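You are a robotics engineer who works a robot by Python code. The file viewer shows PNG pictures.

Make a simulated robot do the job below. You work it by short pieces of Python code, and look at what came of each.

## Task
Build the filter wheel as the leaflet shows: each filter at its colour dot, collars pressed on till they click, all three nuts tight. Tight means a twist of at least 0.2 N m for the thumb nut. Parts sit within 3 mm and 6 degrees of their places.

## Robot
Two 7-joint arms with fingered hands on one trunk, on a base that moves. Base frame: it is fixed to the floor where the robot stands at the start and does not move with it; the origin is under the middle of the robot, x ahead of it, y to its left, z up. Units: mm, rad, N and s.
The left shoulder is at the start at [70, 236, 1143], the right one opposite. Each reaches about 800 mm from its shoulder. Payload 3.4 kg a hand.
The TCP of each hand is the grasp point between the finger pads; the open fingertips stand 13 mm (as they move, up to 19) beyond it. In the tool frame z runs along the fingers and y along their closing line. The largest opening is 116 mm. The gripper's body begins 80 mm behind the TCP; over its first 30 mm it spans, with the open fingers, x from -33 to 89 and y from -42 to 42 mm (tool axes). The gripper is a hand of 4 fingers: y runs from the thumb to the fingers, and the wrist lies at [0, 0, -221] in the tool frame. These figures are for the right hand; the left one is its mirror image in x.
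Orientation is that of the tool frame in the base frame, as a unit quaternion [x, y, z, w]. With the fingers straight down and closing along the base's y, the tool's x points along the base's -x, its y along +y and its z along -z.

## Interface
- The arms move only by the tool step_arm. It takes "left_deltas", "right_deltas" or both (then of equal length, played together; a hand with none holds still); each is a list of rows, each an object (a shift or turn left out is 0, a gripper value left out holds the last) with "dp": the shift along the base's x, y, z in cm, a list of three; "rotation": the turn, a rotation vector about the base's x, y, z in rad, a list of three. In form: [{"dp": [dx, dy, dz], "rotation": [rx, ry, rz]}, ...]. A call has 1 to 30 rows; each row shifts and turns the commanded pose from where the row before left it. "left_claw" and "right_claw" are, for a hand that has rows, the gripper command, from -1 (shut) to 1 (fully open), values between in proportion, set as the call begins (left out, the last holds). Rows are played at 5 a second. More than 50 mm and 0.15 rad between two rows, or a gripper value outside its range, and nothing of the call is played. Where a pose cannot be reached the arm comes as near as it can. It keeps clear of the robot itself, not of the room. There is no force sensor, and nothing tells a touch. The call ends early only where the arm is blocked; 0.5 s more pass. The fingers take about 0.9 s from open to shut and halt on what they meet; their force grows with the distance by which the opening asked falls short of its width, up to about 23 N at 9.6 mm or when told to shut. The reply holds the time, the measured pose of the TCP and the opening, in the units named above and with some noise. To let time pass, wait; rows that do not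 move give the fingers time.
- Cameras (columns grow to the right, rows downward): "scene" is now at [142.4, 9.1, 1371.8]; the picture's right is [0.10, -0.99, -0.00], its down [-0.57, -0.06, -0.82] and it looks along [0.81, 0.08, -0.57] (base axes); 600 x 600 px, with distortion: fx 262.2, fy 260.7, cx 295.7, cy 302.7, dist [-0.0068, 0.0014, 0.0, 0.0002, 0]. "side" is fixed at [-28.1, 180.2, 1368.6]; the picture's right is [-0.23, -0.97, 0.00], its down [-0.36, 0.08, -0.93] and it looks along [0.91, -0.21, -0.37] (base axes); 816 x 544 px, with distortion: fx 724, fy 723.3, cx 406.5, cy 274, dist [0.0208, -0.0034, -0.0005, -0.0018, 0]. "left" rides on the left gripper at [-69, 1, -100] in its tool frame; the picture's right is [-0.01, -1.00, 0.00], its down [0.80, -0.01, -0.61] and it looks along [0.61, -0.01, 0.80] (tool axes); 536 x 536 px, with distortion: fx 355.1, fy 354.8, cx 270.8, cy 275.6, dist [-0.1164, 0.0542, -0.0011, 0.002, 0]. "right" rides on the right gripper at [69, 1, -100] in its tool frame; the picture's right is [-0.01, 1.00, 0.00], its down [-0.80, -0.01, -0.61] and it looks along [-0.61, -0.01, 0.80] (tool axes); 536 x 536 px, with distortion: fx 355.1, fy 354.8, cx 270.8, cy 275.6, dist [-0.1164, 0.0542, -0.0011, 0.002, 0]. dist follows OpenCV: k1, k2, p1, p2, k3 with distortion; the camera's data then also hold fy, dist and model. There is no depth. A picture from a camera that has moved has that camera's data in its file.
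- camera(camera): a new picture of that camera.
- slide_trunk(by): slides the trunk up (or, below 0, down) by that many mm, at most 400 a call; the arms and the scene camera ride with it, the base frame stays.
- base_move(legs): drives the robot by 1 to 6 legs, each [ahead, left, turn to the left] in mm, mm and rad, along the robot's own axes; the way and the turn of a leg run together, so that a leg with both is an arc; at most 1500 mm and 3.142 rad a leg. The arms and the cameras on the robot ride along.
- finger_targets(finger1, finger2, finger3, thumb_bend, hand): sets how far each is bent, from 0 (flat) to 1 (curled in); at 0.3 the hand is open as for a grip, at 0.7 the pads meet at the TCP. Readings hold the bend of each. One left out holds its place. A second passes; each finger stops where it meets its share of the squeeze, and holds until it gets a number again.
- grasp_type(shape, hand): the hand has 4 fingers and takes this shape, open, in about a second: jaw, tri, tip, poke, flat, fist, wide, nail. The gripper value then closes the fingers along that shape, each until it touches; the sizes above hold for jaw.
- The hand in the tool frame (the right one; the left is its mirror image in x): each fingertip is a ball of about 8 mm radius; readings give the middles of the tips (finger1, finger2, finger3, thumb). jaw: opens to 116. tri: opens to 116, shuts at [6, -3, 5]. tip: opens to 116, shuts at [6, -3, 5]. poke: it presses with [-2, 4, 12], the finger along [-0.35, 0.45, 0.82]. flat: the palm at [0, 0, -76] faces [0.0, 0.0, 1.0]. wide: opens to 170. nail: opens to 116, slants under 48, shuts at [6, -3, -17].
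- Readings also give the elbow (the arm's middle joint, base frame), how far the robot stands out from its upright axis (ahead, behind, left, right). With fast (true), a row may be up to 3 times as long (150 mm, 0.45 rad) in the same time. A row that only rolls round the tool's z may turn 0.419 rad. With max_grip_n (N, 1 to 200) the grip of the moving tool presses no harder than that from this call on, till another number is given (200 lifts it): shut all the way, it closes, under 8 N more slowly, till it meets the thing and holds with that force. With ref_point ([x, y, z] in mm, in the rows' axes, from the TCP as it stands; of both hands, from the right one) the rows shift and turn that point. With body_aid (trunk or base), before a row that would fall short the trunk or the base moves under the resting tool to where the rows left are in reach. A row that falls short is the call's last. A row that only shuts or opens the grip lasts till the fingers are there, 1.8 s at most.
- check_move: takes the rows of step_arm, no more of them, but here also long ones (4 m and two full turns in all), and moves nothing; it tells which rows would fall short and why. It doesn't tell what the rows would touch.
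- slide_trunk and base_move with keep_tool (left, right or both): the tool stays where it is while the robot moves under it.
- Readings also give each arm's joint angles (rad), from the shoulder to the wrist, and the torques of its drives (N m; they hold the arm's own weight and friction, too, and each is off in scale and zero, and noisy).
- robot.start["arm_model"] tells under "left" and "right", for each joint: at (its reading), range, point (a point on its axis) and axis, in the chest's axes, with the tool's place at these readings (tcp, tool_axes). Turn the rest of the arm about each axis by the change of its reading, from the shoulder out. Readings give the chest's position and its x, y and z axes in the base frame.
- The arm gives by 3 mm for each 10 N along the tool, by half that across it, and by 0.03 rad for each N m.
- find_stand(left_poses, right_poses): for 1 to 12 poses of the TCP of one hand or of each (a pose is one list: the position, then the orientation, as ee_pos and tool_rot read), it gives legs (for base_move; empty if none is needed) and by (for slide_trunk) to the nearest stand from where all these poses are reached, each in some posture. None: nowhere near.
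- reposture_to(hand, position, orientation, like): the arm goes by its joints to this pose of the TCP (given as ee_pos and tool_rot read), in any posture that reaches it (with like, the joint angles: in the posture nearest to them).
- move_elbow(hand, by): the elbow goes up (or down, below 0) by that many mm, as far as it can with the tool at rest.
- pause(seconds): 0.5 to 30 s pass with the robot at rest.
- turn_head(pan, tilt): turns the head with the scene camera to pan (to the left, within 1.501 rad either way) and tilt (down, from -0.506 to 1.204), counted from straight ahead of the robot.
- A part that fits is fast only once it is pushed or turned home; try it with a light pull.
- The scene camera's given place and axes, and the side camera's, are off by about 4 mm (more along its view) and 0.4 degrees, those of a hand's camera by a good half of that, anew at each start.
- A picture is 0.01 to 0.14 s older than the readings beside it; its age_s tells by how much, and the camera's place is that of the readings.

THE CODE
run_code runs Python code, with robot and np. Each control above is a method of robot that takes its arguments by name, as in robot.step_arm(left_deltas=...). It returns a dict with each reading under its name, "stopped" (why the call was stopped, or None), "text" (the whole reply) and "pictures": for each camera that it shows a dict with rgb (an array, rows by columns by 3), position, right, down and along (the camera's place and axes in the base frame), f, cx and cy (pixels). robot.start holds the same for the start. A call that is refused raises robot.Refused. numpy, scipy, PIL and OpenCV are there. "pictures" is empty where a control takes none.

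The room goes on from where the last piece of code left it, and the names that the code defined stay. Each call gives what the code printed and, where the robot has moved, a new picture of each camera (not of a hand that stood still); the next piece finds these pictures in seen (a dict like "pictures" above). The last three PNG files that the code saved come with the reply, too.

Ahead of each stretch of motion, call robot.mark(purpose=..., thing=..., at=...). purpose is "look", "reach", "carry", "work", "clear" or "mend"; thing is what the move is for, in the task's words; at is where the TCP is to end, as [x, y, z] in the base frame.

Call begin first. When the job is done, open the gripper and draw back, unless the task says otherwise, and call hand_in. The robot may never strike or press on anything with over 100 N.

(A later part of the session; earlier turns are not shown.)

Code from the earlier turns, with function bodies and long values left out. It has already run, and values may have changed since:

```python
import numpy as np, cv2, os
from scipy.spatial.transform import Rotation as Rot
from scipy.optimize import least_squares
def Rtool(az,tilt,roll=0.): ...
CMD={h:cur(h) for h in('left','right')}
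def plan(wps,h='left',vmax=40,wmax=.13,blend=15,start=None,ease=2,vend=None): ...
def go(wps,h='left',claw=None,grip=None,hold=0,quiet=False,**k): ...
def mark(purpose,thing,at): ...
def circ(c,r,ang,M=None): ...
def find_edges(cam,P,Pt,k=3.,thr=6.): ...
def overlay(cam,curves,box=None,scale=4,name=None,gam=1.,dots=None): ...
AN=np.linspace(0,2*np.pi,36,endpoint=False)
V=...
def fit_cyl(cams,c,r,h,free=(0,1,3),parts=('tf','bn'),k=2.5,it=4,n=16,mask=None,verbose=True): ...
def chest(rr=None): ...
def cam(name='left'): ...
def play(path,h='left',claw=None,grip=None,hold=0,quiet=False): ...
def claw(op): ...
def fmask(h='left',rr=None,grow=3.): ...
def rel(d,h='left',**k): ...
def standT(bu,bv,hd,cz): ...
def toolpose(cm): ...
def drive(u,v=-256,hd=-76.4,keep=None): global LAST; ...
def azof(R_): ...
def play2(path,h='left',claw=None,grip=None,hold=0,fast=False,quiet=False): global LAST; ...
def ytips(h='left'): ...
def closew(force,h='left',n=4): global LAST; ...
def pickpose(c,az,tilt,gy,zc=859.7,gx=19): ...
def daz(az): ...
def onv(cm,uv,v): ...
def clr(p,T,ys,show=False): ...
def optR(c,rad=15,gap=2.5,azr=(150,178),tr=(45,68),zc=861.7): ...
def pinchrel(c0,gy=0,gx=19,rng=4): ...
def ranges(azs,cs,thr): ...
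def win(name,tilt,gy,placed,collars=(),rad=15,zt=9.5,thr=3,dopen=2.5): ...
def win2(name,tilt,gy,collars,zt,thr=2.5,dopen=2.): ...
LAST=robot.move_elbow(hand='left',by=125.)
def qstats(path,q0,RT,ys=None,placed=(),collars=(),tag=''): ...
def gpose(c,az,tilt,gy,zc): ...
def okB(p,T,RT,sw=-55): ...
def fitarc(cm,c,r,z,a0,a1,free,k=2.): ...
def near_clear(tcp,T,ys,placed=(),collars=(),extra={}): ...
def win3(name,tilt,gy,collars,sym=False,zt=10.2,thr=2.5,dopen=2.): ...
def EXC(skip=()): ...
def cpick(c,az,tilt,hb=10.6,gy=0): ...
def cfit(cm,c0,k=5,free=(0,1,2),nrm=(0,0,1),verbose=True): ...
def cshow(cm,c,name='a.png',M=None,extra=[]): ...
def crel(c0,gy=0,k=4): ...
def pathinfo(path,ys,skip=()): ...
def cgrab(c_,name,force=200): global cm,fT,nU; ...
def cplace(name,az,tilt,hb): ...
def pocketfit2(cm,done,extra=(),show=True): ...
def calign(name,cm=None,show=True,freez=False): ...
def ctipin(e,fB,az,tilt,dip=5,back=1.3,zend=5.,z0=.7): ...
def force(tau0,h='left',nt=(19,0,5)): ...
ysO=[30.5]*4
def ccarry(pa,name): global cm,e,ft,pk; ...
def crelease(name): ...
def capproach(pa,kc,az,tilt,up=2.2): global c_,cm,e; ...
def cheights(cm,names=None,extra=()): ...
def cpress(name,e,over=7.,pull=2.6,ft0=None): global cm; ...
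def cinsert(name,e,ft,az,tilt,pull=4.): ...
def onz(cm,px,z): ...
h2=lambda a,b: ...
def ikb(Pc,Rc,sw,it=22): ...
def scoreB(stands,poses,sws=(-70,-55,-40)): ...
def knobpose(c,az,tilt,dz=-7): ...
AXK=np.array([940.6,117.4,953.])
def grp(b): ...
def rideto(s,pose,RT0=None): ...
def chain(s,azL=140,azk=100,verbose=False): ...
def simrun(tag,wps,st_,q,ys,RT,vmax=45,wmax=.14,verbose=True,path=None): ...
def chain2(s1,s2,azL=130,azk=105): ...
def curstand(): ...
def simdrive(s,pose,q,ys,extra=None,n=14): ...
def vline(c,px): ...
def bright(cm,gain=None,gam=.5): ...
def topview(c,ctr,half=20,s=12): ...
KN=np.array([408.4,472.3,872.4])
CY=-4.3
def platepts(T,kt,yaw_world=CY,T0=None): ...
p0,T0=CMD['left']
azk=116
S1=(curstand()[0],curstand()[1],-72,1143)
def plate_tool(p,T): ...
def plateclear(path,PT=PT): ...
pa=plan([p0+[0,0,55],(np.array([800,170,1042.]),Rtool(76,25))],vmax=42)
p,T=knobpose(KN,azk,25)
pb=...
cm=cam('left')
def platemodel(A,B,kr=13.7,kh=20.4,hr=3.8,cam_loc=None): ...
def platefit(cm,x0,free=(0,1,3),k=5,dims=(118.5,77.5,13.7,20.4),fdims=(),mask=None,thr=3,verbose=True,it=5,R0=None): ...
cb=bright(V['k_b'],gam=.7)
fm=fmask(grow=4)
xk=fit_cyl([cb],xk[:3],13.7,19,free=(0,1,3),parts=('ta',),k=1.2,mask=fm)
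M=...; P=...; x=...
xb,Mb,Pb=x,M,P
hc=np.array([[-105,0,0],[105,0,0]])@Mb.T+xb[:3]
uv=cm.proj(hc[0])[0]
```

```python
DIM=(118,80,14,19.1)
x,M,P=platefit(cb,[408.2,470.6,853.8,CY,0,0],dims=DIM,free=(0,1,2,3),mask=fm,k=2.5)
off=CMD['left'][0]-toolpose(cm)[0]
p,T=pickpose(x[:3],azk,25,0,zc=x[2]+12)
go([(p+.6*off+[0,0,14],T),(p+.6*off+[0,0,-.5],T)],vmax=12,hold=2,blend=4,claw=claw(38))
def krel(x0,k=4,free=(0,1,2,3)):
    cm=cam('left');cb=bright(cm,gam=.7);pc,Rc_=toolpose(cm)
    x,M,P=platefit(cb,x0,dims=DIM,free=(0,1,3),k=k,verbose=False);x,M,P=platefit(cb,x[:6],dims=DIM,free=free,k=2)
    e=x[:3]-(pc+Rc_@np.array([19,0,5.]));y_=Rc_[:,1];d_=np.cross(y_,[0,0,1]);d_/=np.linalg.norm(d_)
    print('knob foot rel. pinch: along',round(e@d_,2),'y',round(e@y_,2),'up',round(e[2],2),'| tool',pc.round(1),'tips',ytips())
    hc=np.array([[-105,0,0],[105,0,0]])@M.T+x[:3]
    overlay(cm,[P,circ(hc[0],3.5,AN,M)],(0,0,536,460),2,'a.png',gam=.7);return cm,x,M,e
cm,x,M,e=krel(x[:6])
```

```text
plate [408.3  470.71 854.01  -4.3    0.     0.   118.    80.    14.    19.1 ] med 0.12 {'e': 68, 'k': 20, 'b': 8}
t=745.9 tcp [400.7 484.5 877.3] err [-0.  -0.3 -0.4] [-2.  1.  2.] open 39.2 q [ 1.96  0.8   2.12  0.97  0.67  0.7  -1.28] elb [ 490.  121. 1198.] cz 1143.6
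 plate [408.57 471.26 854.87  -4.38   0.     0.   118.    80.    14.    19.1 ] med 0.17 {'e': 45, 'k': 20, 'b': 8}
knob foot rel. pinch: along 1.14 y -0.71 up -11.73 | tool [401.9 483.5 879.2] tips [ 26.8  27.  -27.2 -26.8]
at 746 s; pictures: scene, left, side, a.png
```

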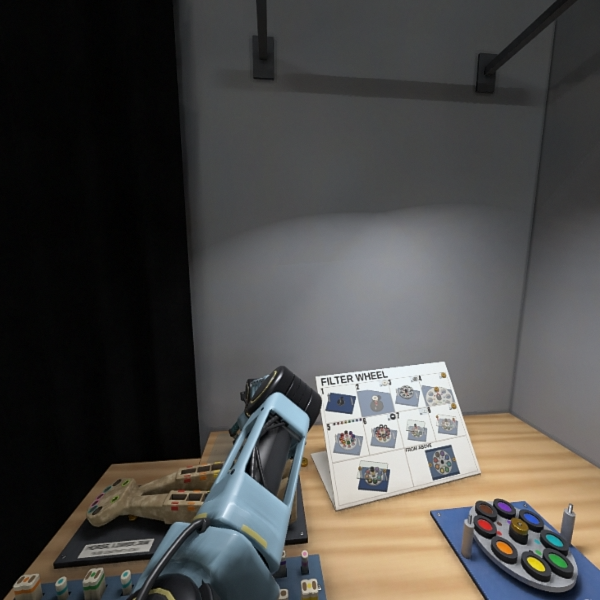

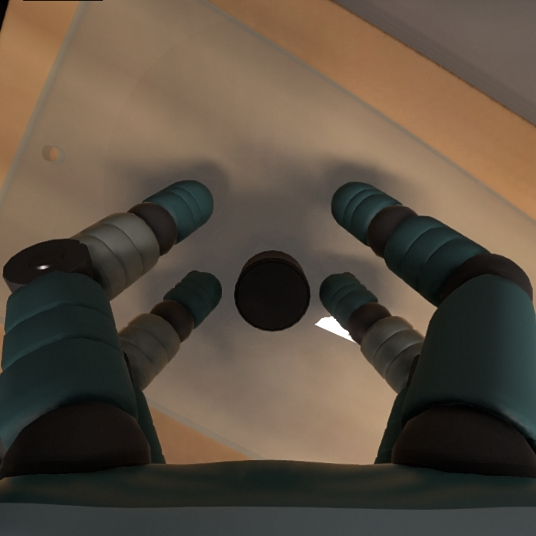

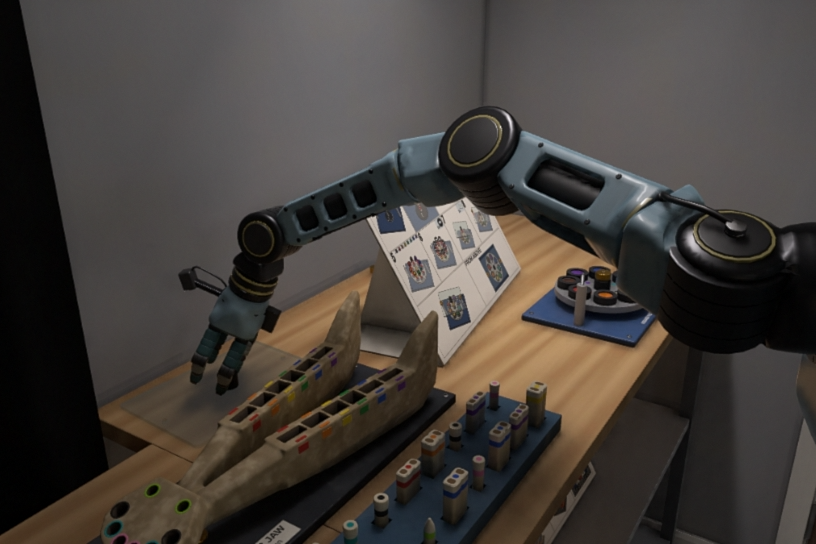

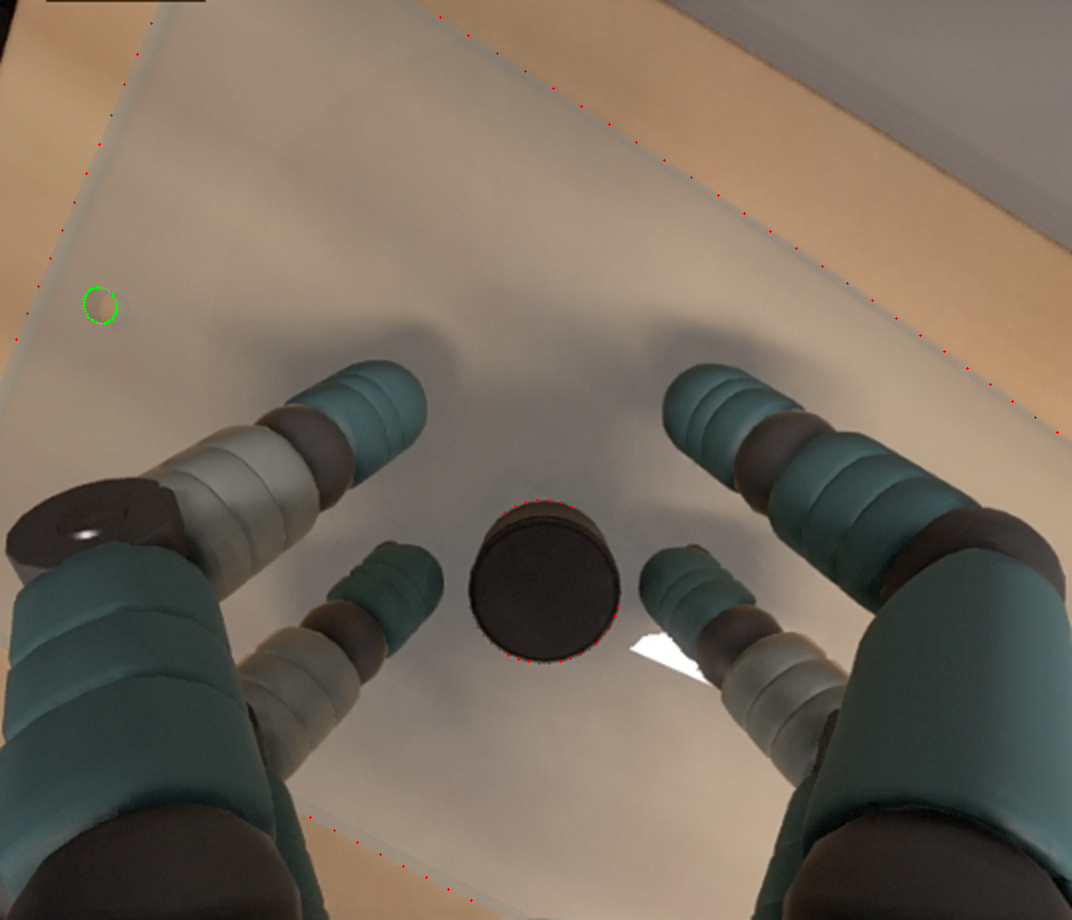

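```python
rel(.8*daz(azk)-.5*CMD['left'][1][:,1],quiet=True)
closew(200,n=5)
cm,x,M,e=krel(x[:6]);pc,Rc_=toolpose(cm);cT0=Rc_.T@(x[:3]-pc);cR0=Rc_.T@M
mark('carry','cover',AXK)
rel([0,0,20],vmax=7,hold=1)
def inhand(cT,cR,cm=None,k=6,free=(0,1,2,3,4,5),show=True,mask=None):
    cm=cm or cam('left');cb=bright(cm,gam=.7);pc,Rc_=toolpose(cm);R0=Rc_@cR
    x,M,P=platefit(cb,np.r_[pc+Rc_@cT,0,0,0],dims=DIM,free=free,k=k,R0=R0,verbose=False,mask=mask);x,M,P=platefit(cb,x[:6],dims=DIM,free=free,k=2,R0=R0,mask=mask)
    hc=np.array([[-105,0,0],[105,0,0]])@M.T+x[:3]
    print(' normal',M[:,2].round(4),'yaw',np.degrees(np.arctan2(M[1,0],M[0,0])).round(2),'foot in tool',(Rc_.T@(x[:3]-pc)).round(2),'tips',ytips())
    if show: overlay(cm,[P,circ(hc[0],3.5,AN,M)],(0,0,536,460),2,'a.png',gam=.7)
    return cm,Rc_.T@(x[:3]-pc),Rc_.T@M
print(cT0);cm,cT,cR=inhand(cT0,cR0)
```

```text
closed [  5.8  19.  -18.3  -4.5] 749.8
 plate [408.87 471.67 854.36  -4.45   0.     0.   118.    80.    14.    19.1 ] med 0.19 {'e': 47, 'k': 16, 'b': 8}
knob foot rel. pinch: along 0.08 y 0.16 up -11.13 | tool [402.5 485.3 878.1] tips [  5.8  19.  -18.3  -4.5]
t=751.1 tcp [402.4 483.4 896.9] err [ 1.7 -2.3 -0.8] [-2.  1.  0.] open 5.7 q [ 2.01  0.78  2.07  0.98  0.66  0.72 -1.29] elb [ 492.  118. 1208.] cz 1143.6
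[23.63  0.16 15.12]
 plate [409.36 471.07 873.03  -0.05  -0.42   0.37 118.    80.    14.    19.1 ] med 0.25 {'e': 47, 'k': 15, 'b': 8}
 normal [0.01 0.01 1.  ] yaw -4.44 foot in tool [24.12  0.3  15.95] tips [  5.8  19.  -18.3  -4.5]
at 751 s; pictures: scene, left, side, a.png
```

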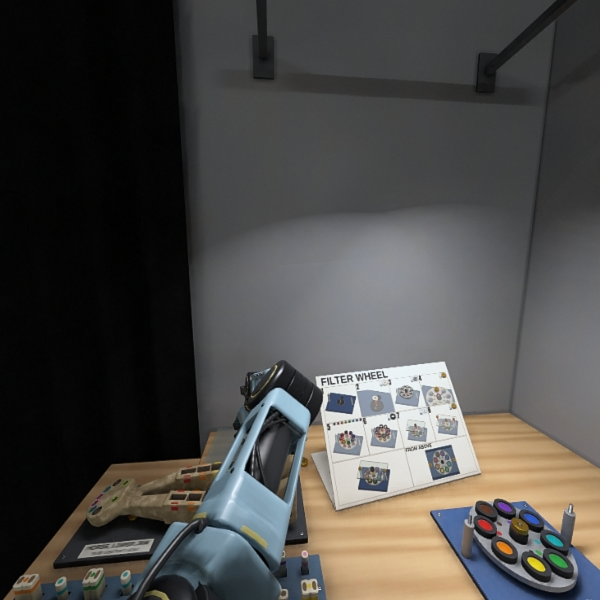

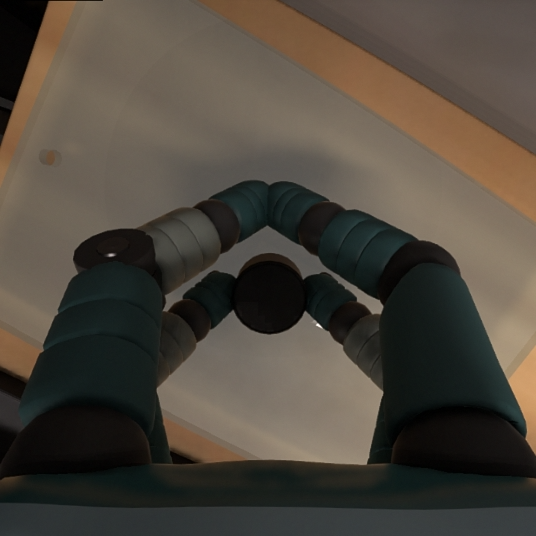

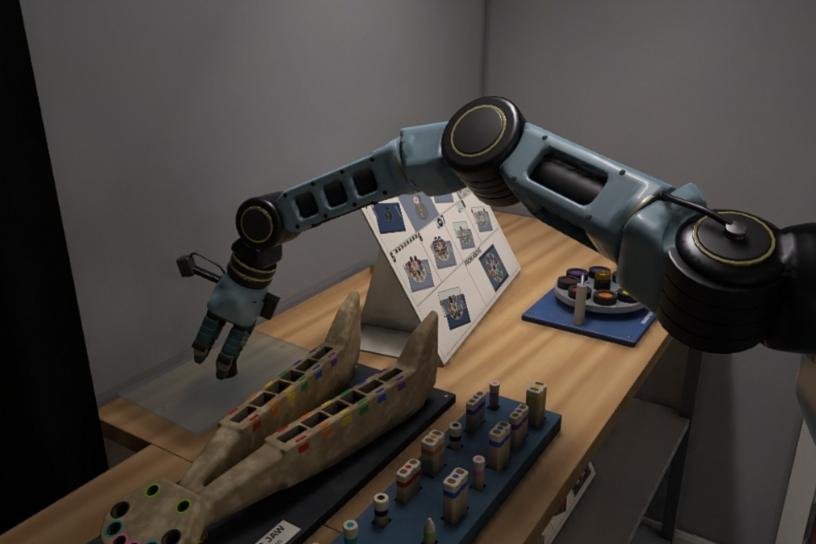

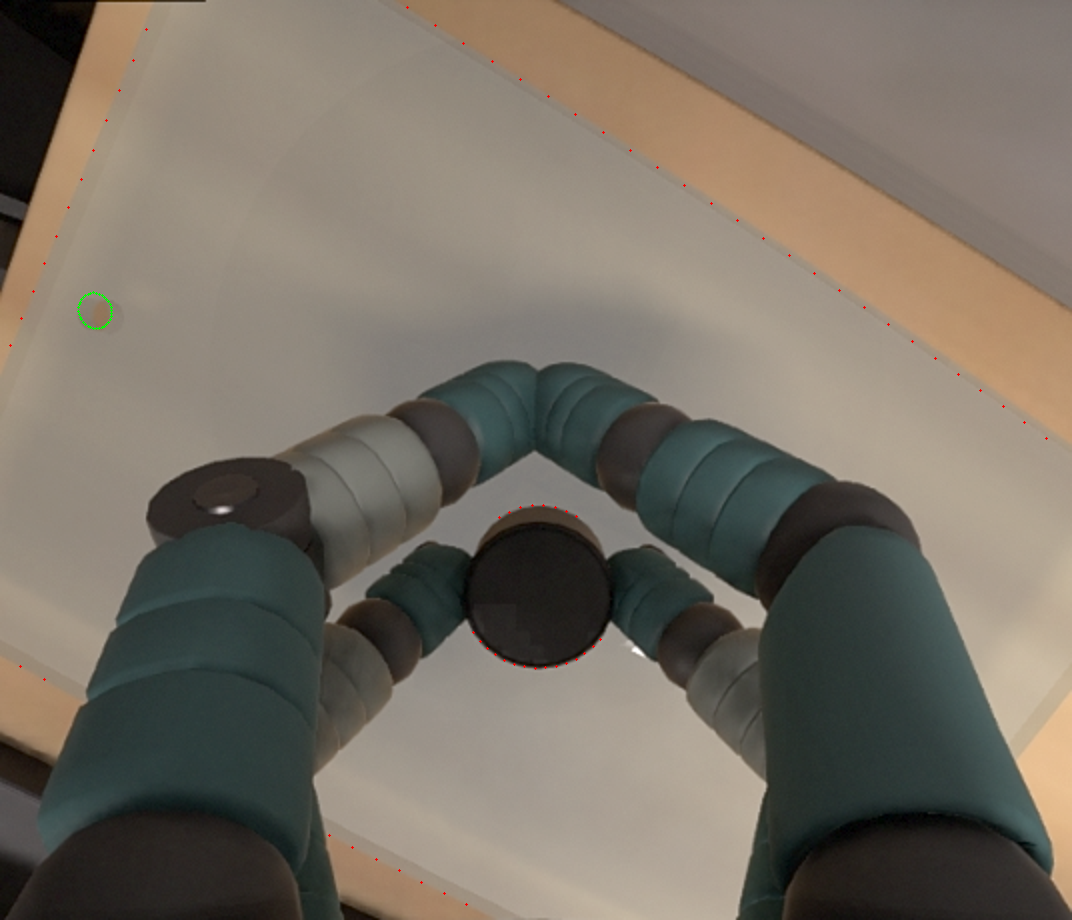

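```python
pts=np.array([(x_,y_,-5) for x_ in np.linspace(-118,118,17) for y_ in np.linspace(-80,80,11)]);PT=np.c_[pts@cR.T+cT,np.zeros(len(pts))]
p0,T0=CMD['left'];ysK=np.abs(ytips())
pa,q=simrun('carry',[(p0+[-4,0,60],T0),(p0+[-8,-5,140],T0),(np.array([405,410,1066.]),T0),(np.array([415,255,1066.]),T0)],CMD['left'],LAST['left_joint angles'],ysK,chest(),vmax=30);print(plateclear(pa,PT))
S2=(curstand()[0],curstand()[1],-107,1143);simdrive(S2,pa[-1],q,ysK,extra=PT)
PL=np.array([835.6,119.4,947.]);PR=np.array([1045.8,115.4,947.]);PY=np.degrees(np.arctan2(*(PR-PL)[[1,0]]));print(PY)
def coverpose(ctr,yaw,zb,cT,cR,tx=0,ty=0):
    M=Rot.from_euler('z',np.radians(yaw)).as_matrix()@Rot.from_rotvec(np.radians([tx,ty,0])).as_matrix();T=M@cR.T;return np.r_[ctr[:2],zb+5]-T@cT,T
p2,T2=coverpose((PL+PR)/2,PY,960,cT,cR);print(p2,azof(T2))
st_=rideto(S2,pa[-1])
pb,q2=simrun('posts',[(p2+[-20,0,45],T2),(p2,T2),(p2-[0,0,30],T2)],st_,q,ysK,standT(*S2),vmax=30,wmax=.09);print(plateclear(pb,PT))
```

```text
carry n 16 jm 0.23(q2) err 0.1 arm 105 hand 69 dq 0.16 [ 2.55 -0.17  1.75  2.13  0.64  0.72 -1.51] [ 553. -101. 1369.] sw -38
[33, 33, 33, 34, 35, 37, 41, 36, 44, 51, 51, 50, 50, 50, 50, 50]
leg [-0.   -0.   -0.61] end [ 776.  131. 1067.] 81 clear (hand, arm) [(51, 241), (49, 241), (47, 240), (49, 241), (51, 243), (50, 243), (48, 243), (44, 243), (39, 243), (39, 243), (52, 243), (66, 243), (82, 243), (87, 243)]
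-1.0901782112310425
[933.42 130.56 989.71] 119.5965121666009
posts n 14 jm 0.23(q2) err 0.1 arm 185 hand 55 dq 0.12 [ 1.87  0.11  1.85  1.32  0.79  1.15 -0.4 ] [ 805. -199. 1216.] sw -65
[87, 85, 82, 78, 75, 71, 67, 64, 60, 55, 37, 12, 2, 5]
at 751 s; pictures: none, as the robot has not moved
```

```python
play(pa)
cm,cT1,cR1=inhand(cT,cR,show=False)
if not LAST['stopped'] and np.linalg.norm(cT1-cT)<2.5:
    drive(*S2[:3]);print(curstand())
    cm,cT1,cR1=inhand(cT1,cR1);print(Rot.from_matrix(cR1@cR.T).as_rotvec(degrees=True))
```

```text
t=754.5 tcp [ 415.1  254.4 1067.8] err [ 0.1 -0.6  1.8] [4. 2. 0.] open 5.6 q [ 2.54 -0.16  1.74  2.13  0.66  0.72 -1.52] elb [ 555.  -99. 1366.] cz 1141.7
 plate [ 421.61  240.37 1039.96    1.56   -0.27    0.4   118.     80.     14.     19.1 ] med 0.11 {'e': 45, 'k': 15, 'b': 8}
 normal [0.01 0.01 1.  ] yaw -2.94 foot in tool [24.92  0.32 16.83] tips [  5.8  19.  -18.3  -4.5]
stopped None | clock 756.6 | base uv [ 409.93 -375.61] hd -106.7 | chest z 1143.1 out [297.0, 263.0, 637.0, 558.0]
left tcp [ 774.12  136.76 1066.5 ] x [-0.14 -0.9  -0.42] z [ 0.06  0.42 -0.91] open 5.6 q [2.543, -0.162, 1.74, 2.122, 0.656, 0.728, -1.524] elbow [ 689. -234. 1369.]
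(np.float64(409.92958745278906), np.float64(-375.60733929302575), np.float64(-106.66485031510274), 1143.1)
 plate [ 772.33  122.64 1042.09   -0.33    0.34   -1.19  118.     80.     14.     19.1 ] med 0.18 {'e': 34, 'k': 15, 'b': 8}
 normal [-0.    0.01  1.  ] yaw -37.75 foot in tool [23.18 -0.08 15.44] tips [  5.8  19.  -18.3  -4.5]
[ 0.12  0.3  -1.43]
at 757 s; pictures: scene, right, left, side, a.png
```

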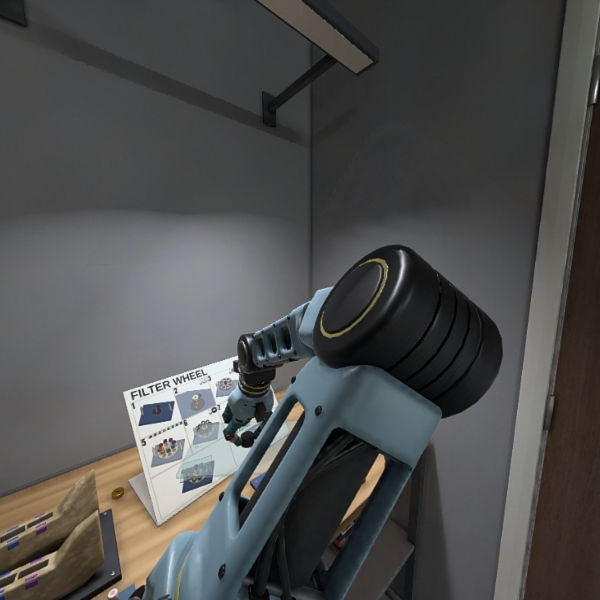

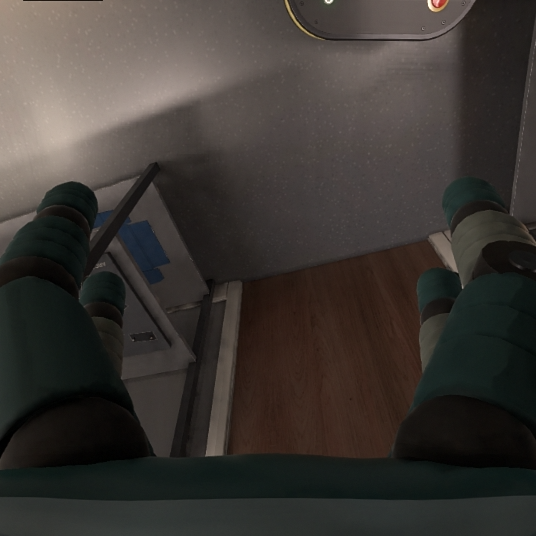

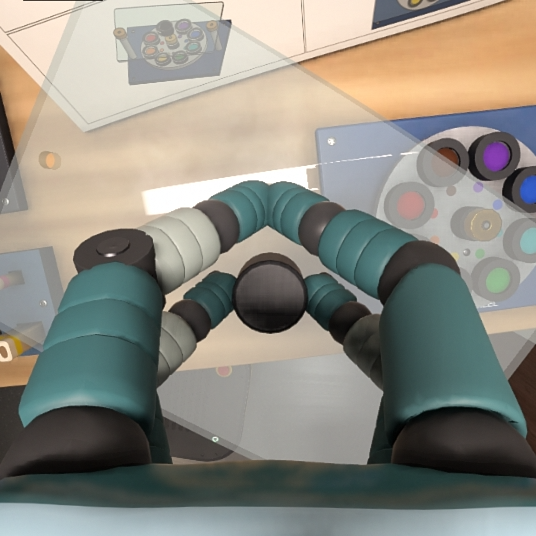

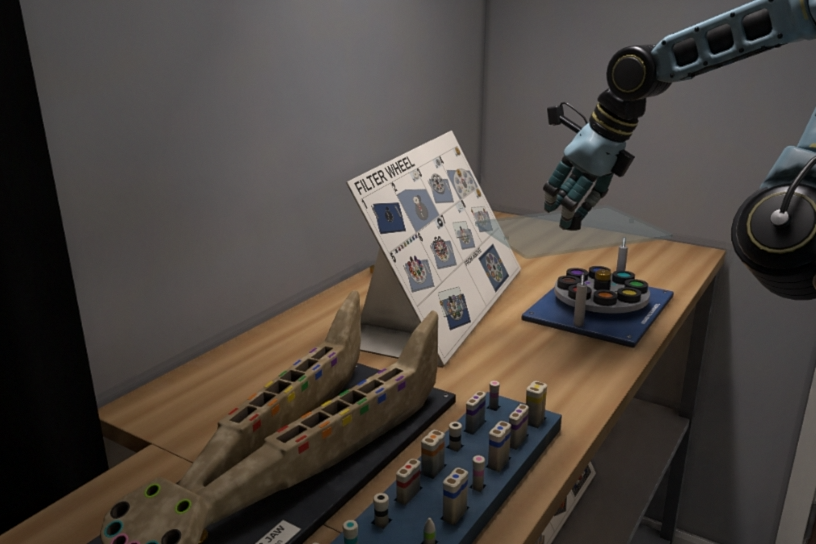

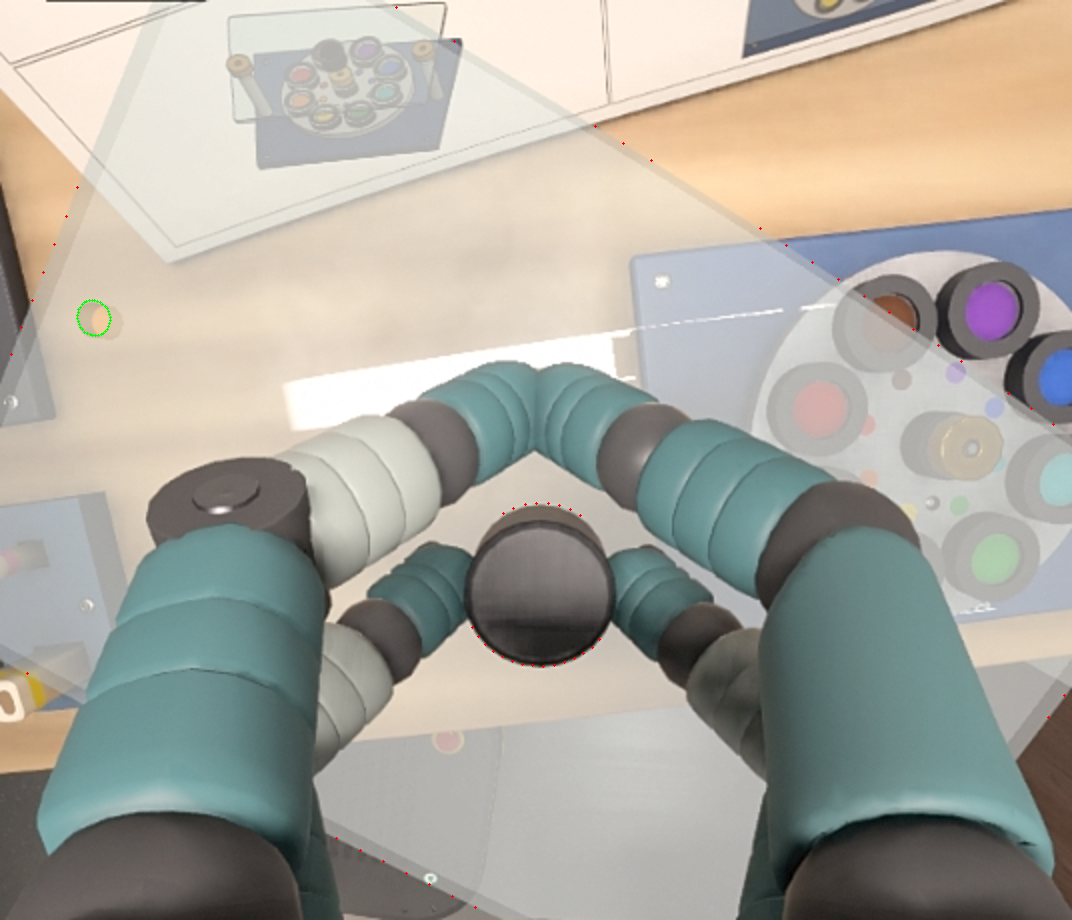

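```python
cT=(cT+cT1)/2;cR=cR1
p2,T2=coverpose((PL+PR)/2,PY,960,cT,cR);print(p2,azof(T2))
pb,q2=simrun('posts',[(p2+[-20,0,42],T2),(p2,T2)],CMD['left'],LAST['left_joint angles'],ysK,chest(),vmax=28,wmax=.085)
play(pb,hold=2)
cm,cT1,cR1=inhand(cT,cR);V['cv_a']=cm;print(Rot.from_matrix(cR1@cR.T).as_rotvec(degrees=True))
uv=cm.proj(PL)[0];overlay(cm,[circ(PL,3,AN[::2]),circ(PL-[0,0,17],8,AN)],(uv[0]-65,uv[1]-45,uv[0]+65,uv[1]+45),8,'b.png',gam=1.)
```

```text
[934.03 130.38 989.35] 118.0158451390153
posts n 13 jm 0.24(q2) err 0.1 arm 211 hand 75 dq 0.12 [ 1.91  0.08  1.81  1.31  0.76  1.2  -0.44] [ 801. -198. 1227.] sw -66
t=760.0 tcp [936.  133.4 985.8] err [ 2.   3.  -3.5] [-1.  1.  0.] open 5.6 q [ 1.9   0.09  1.8   1.32  0.78  1.2  -0.45] elb [ 804. -198. 1223.] cz 1143.0
 plate [942.21 120.47 962.58   0.39  -0.24   0.05 118.    80.    14.    19.1 ] med 0.18 {'e': 30, 'k': 15, 'b': 8}
 normal [0. 0. 1.] yaw -0.83 foot in tool [23.95 -0.04 15.95] tips [  5.8  19.  -18.3  -4.5]
[-0.31  0.19 -0.28]
at 760 s; pictures: scene, left, side, a.png, b.png
```

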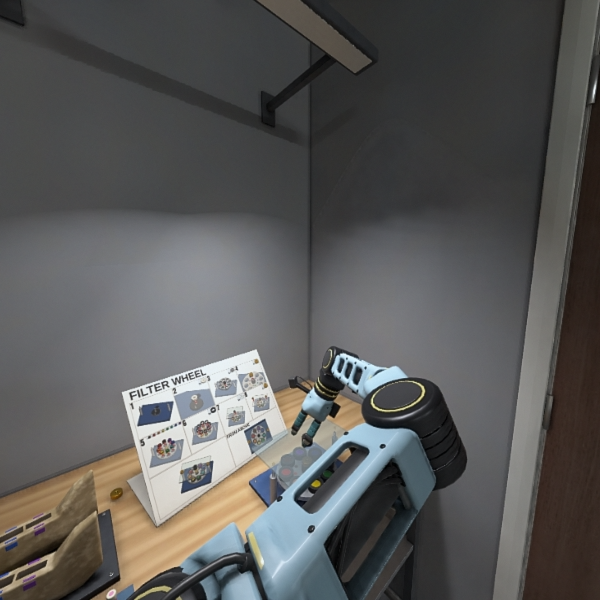

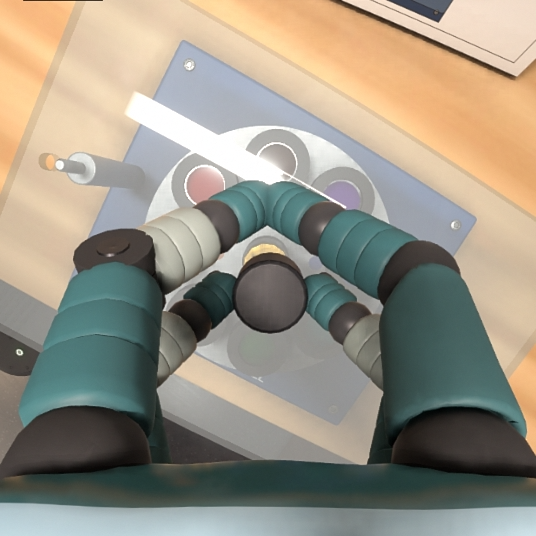

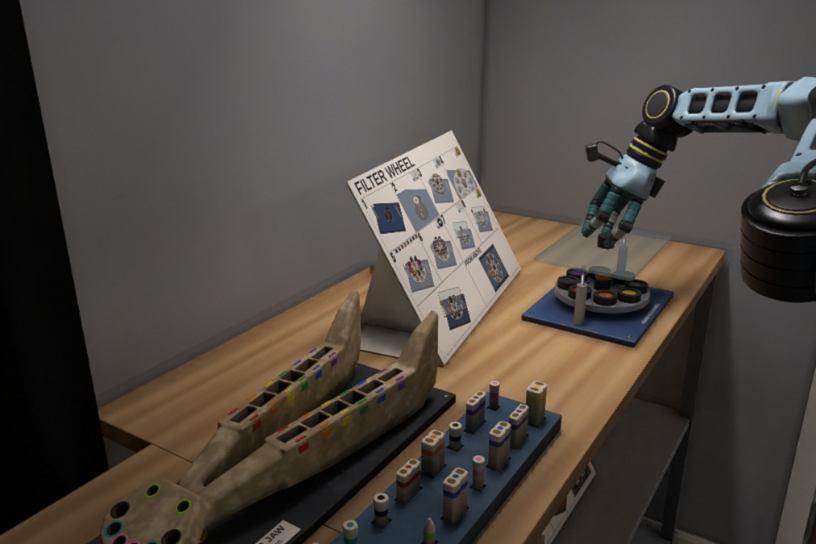

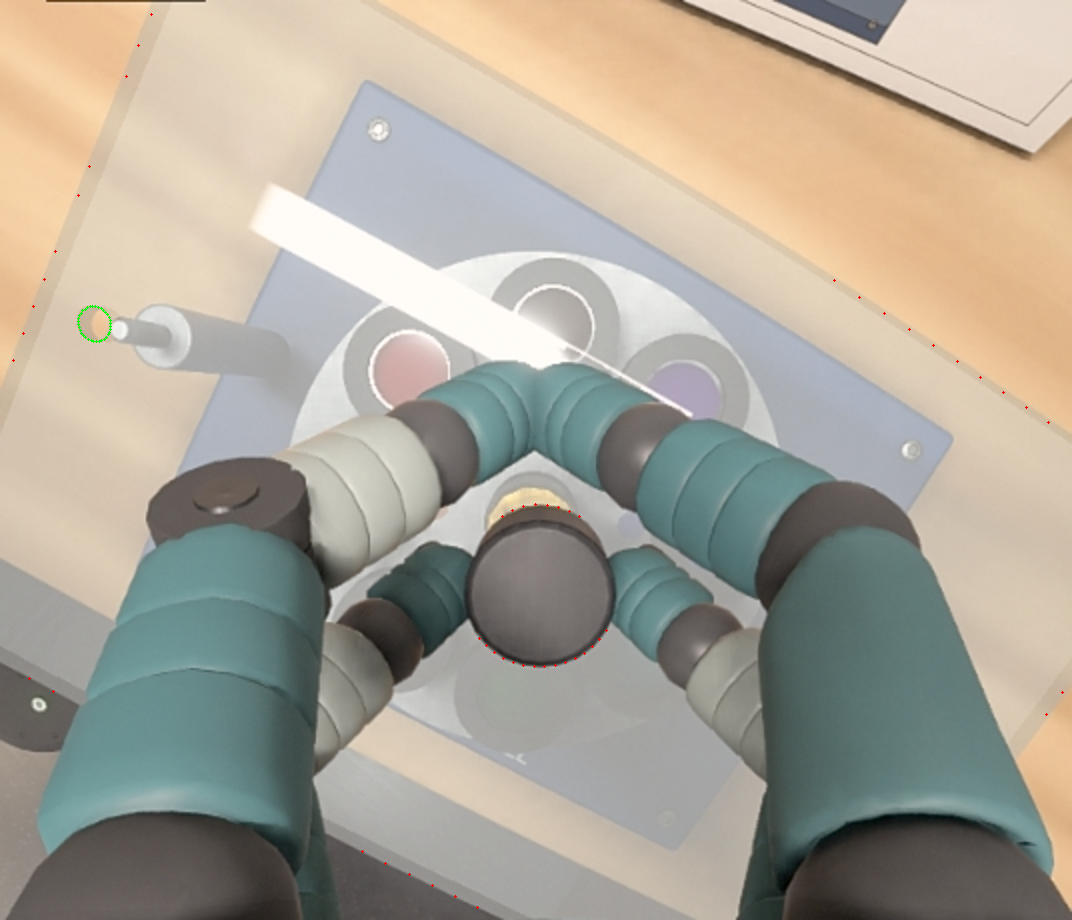

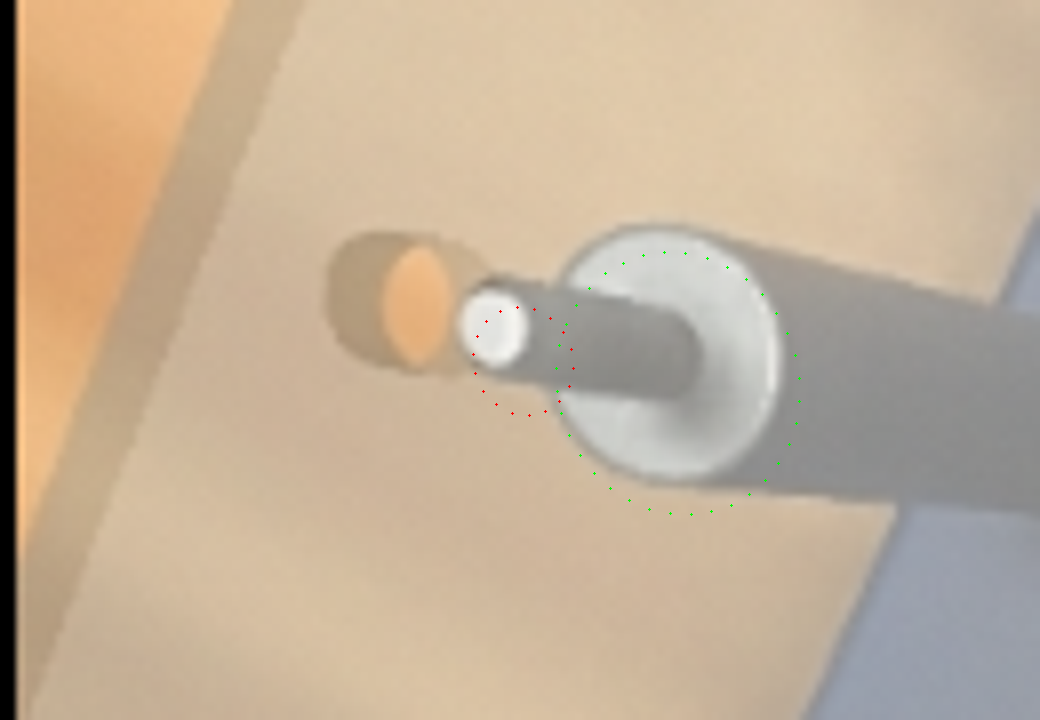

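```python
BC=np.array([940.5,117.3,0.])
def basemodel(n,cl):
    zs,zt,rs=n;C=[]
    an=np.linspace(0,2*np.pi,90,endpoint=False);C.append((np.array([0,0,886.8]),79,an,'w'))
    for sx,sy in ((-1,1),(1,1),(1,-1),(-1,-1)): C.append((np.array([105.2*sx,82.1*sy,861.3]),rs,np.linspace(0,2*np.pi,16,endpoint=False),'s'))
    a0=np.arctan2(cl[1],cl[0]+105)
    C.append((np.array([-105,0,zs]),8,a0+np.r_[np.linspace(1.5,2.4,7),-np.linspace(1.5,2.4,7)],'p'))
    C.append((np.array([-105,0,zt]),2.05,np.linspace(0,2*np.pi,14,endpoint=False),'t'))
    return np.vstack([circ(c,r,a) for c,r,a,t in C]),np.vstack([circ(c,r,a+.01) for c,r,a,t in C]),np.concatenate([[t]*len(a) for c,r,a,t in C])
def basefit(cm,x0=None,n0=(929.5,947.,4.4),fn=(0,1,2),k=6,use='wspt',verbose=True,mask=None):
    x=np.r_[(BC[0],BC[1],0,PY) if x0 is None else x0,n0].astype(float);fr=[0,1,2,3]+[4+i for i in fn];mask=mask or fmask(grow=4)
    M=lambda x:Rot.from_euler('z',np.radians(x[3])).as_matrix();cl=M(x).T@(cm.pose()[1]-x[:3])
    for i in range(7):
        L0,L1,tg=basemodel(x[4:],cl);f_=[0,1] if i<2 else [0,1,2,3] if i<4 else fr
        e,nn,ok=find_edges(cm,L0@M(x).T+x[:3],L1@M(x).T+x[:3],k if i<2 else 2.5 if i<5 else 1.6,4);ok&=mask(cm,e)&np.isin(tg,list(use))
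        def res(y):
            xx=x.copy();xx[f_]=y;return ((cm.proj(basemodel(xx[4:],cl)[0][ok]@M(xx).T+xx[:3])-e[ok])*nn[ok]).sum(1)
        s=least_squares(res,x[f_],loss='cauchy',f_scale=.3);x[f_]=s.x
    if verbose: print(' base',x.round(2),'med',{t:(int((tg[ok]==t).sum()),round(float(np.median(np.abs(s.fun[tg[ok]==t]))),2)) for t in use if (tg[ok]==t).any()})
    return x,M(x),basemodel(x[4:],cl)[0][ok]@M(x).T+x[:3]
def holefit(cm,hc,M,k=2.):
    """offset of the left hole in the plate's plane, from its top and bottom rims"""
    o=cm.pose()[1];d=M.T@(o-hc);a0=np.arctan2(d[1],d[0]);A=[(0,a0+np.pi+np.linspace(-1.2,1.2,9)),(-5,a0+np.pi+np.linspace(-.8,.8,7)),(0,a0+np.linspace(-.8,.8,7))]
    P=lambda y,da=0:np.vstack([circ([y[0],y[1],z],y[2],a+da) for z,a in A])@M.T+hc;y=np.array([0,0,3.5])
    for i in range(3):
        e,nn,ok=find_edges(cm,P(y),P(y,.01),k,3)
        s=least_squares(lambda y:((cm.proj(P(y)[ok])-e[ok])*nn[ok]).sum(1),y,loss='cauchy',f_scale=.3);y=s.x
    print(' hole offset, r',y.round(2),'n',ok.sum(),np.median(np.abs(s.fun)).round(2));return y,P(y)
cm=V['cv_a'];pc,Rc_=toolpose(cm)
xb,Mb,Pb=basefit(cm,[BC[0],BC[1]+1.5,0,PY])
cc=pc+Rc_@cT1;Mc=Rc_@cR1;hc=np.array([[-105,0,0],[105,0,0]])@Mc.T+cc
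y,Ph=holefit(cm,hc[0],Mc)
sb=np.array([[-105,0,xb[5]],[105,0,xb[5]]])@Mb.T+xb[:3];print('holes (bottom) rel. studs',(hc-5*Mc[:,2]-sb).round(2))
overlay(cm,[Pb,Ph],(0,0,536,460),2.2,'a.png',gam=1.3)
uv=cm.proj(PL)[0];overlay(cm,[Pb,Ph],(uv[0]-45,uv[1]-35,uv[0]+55,uv[1]+35),10,'b.png',gam=1.3)
```

```text
base [939.85 119.11   1.08  -0.95 928.34 948.55   3.22] med {'w': (41, 0.16), 's': (42, 0.25), 'p': (12, 0.37), 't': (14, 0.23)}
 hole offset, r [-0.42  0.05  3.49] n 22 0.06
holes (bottom) rel. studs [[2.35 1.11 8.09]
 [2.36 1.56 7.81]]
at 760 s; pictures: a.png, b.png
```

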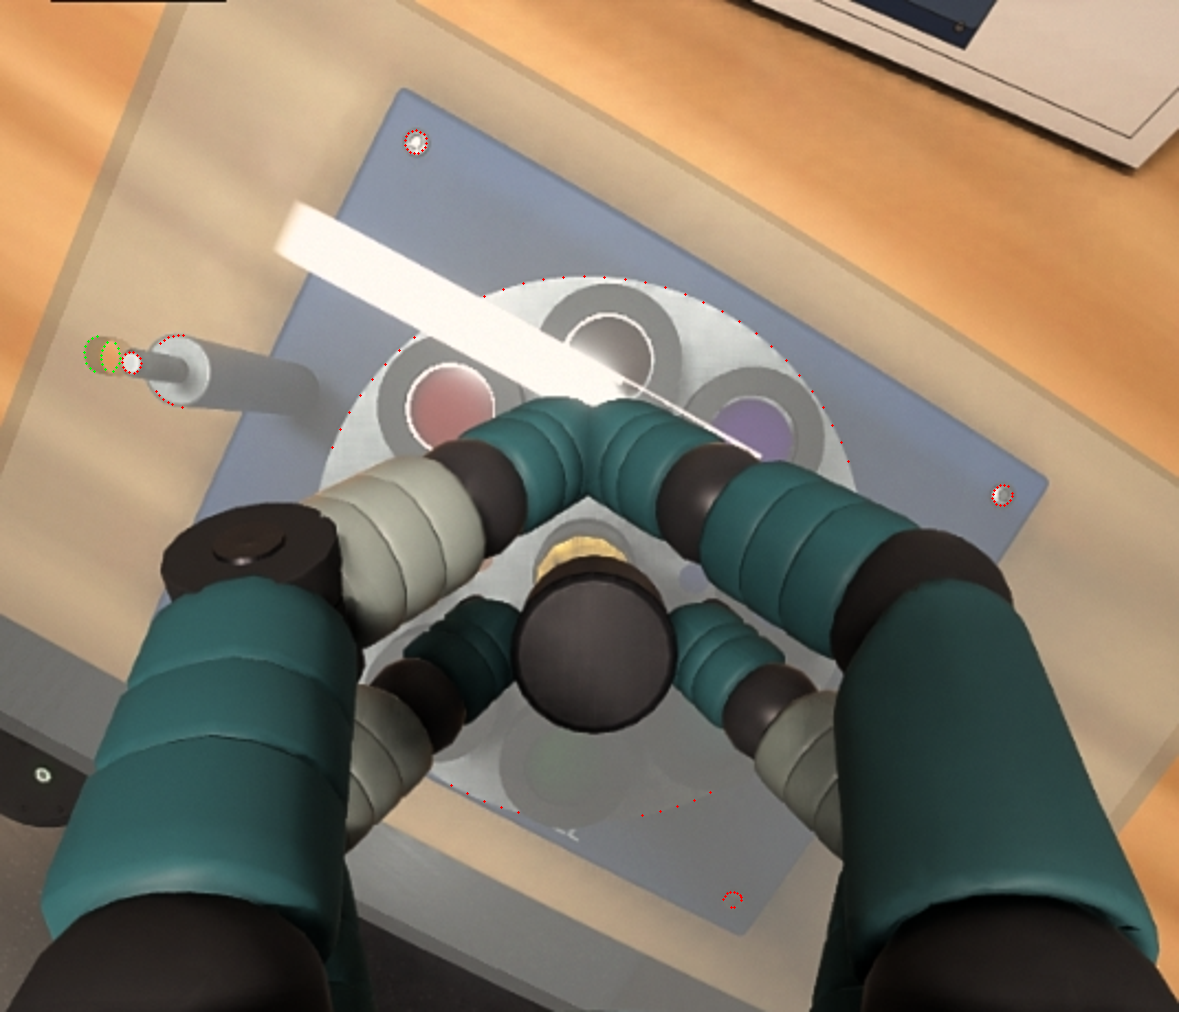

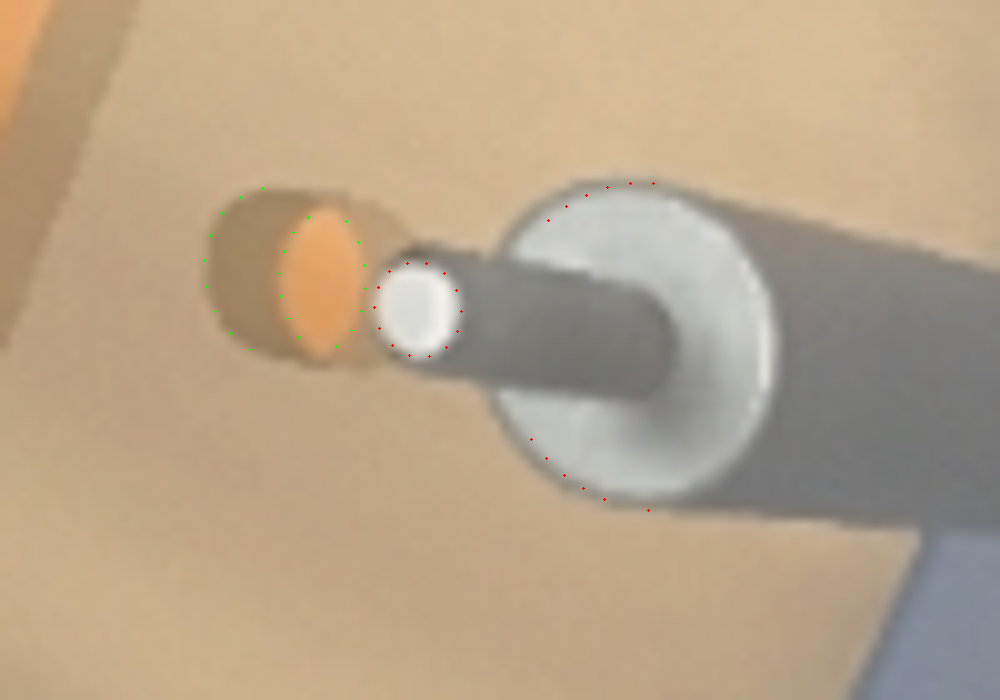

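```python
def coverrel(show=True):
    global cT1,cR1,xb
    cm,cT1,cR1=inhand(cT1,cR1,show=False,k=3);pc,Rc_=toolpose(cm)
    xb,Mb,Pb=basefit(cm,xb[:4],n0=(928.6,948.,3.22),fn=(0,1))
    cc=pc+Rc_@cT1;Mc=Rc_@cR1;hc=np.array([[-105,0,0],[105,0,0]])@Mc.T+cc
    y,Ph=holefit(cm,hc[0],Mc)
    sb=np.array([[-105,0,948],[105,0,948]])@Mb.T+xb[:3];d=hc-5*Mc[:,2]-sb;print('holes (bottom) rel. studs',d.round(2).tolist(),'tool',pc.round(1),'cmd',CMD['left'][0].round(1))
    uv=cm.proj(hc[0])[0];overlay(cm,[],(uv[0]-30,uv[1]-30,uv[0]+60,uv[1]+35),10,'b.png',gam=1.3);return cm,d
def covermove(dc,dyaw=0,**k):
    c0,R0=CMD['left'];Rz=Rot.from_euler('z',np.radians(dyaw)).as_matrix();T=Rz@R0
    return go([(c0+R0@cT1+np.array(dc,float)-T@cT1,T)],**k)
covermove([-1.4,-.6,-5.5],-.1,vmax=3,hold=2);cm,d=coverrel()
```

```text
t=761.3 tcp [932.6 130.3 981. ] err [-0.1  0.5 -2.8] [-2. -0. -1.] open 5.6 q [ 1.9   0.08  1.81  1.34  0.78  1.19 -0.45] elb [ 802. -198. 1223.] cz 1143.0
 plate [941.45 116.7  957.83   0.89  -0.2   -1.11 118.    80.    14.    19.1 ] med 0.07 {'e': 9, 'k': 16, 'b': 8}
 normal [-0.02  0.01  1.  ] yaw -0.02 foot in tool [24.38 -0.31 16.25] tips [  5.8  19.  -18.3  -4.5]
 base [940.49 116.81   0.9   -1.   928.44 948.64   3.22] med {'w': (36, 0.13), 's': (46, 0.33), 'p': (13, 0.38), 't': (14, 0.18)}
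 hole offset, r [-0.13 -0.77  3.1 ] n 14 0.4
holes (bottom) rel. studs [[1.05, -1.94, 2.01], [1.05, 1.63, 5.85]] tool [934.3 129.9 983. ] cmd [932.7 129.8 983.8]
at 761 s; pictures: scene, left, side, b.png
```

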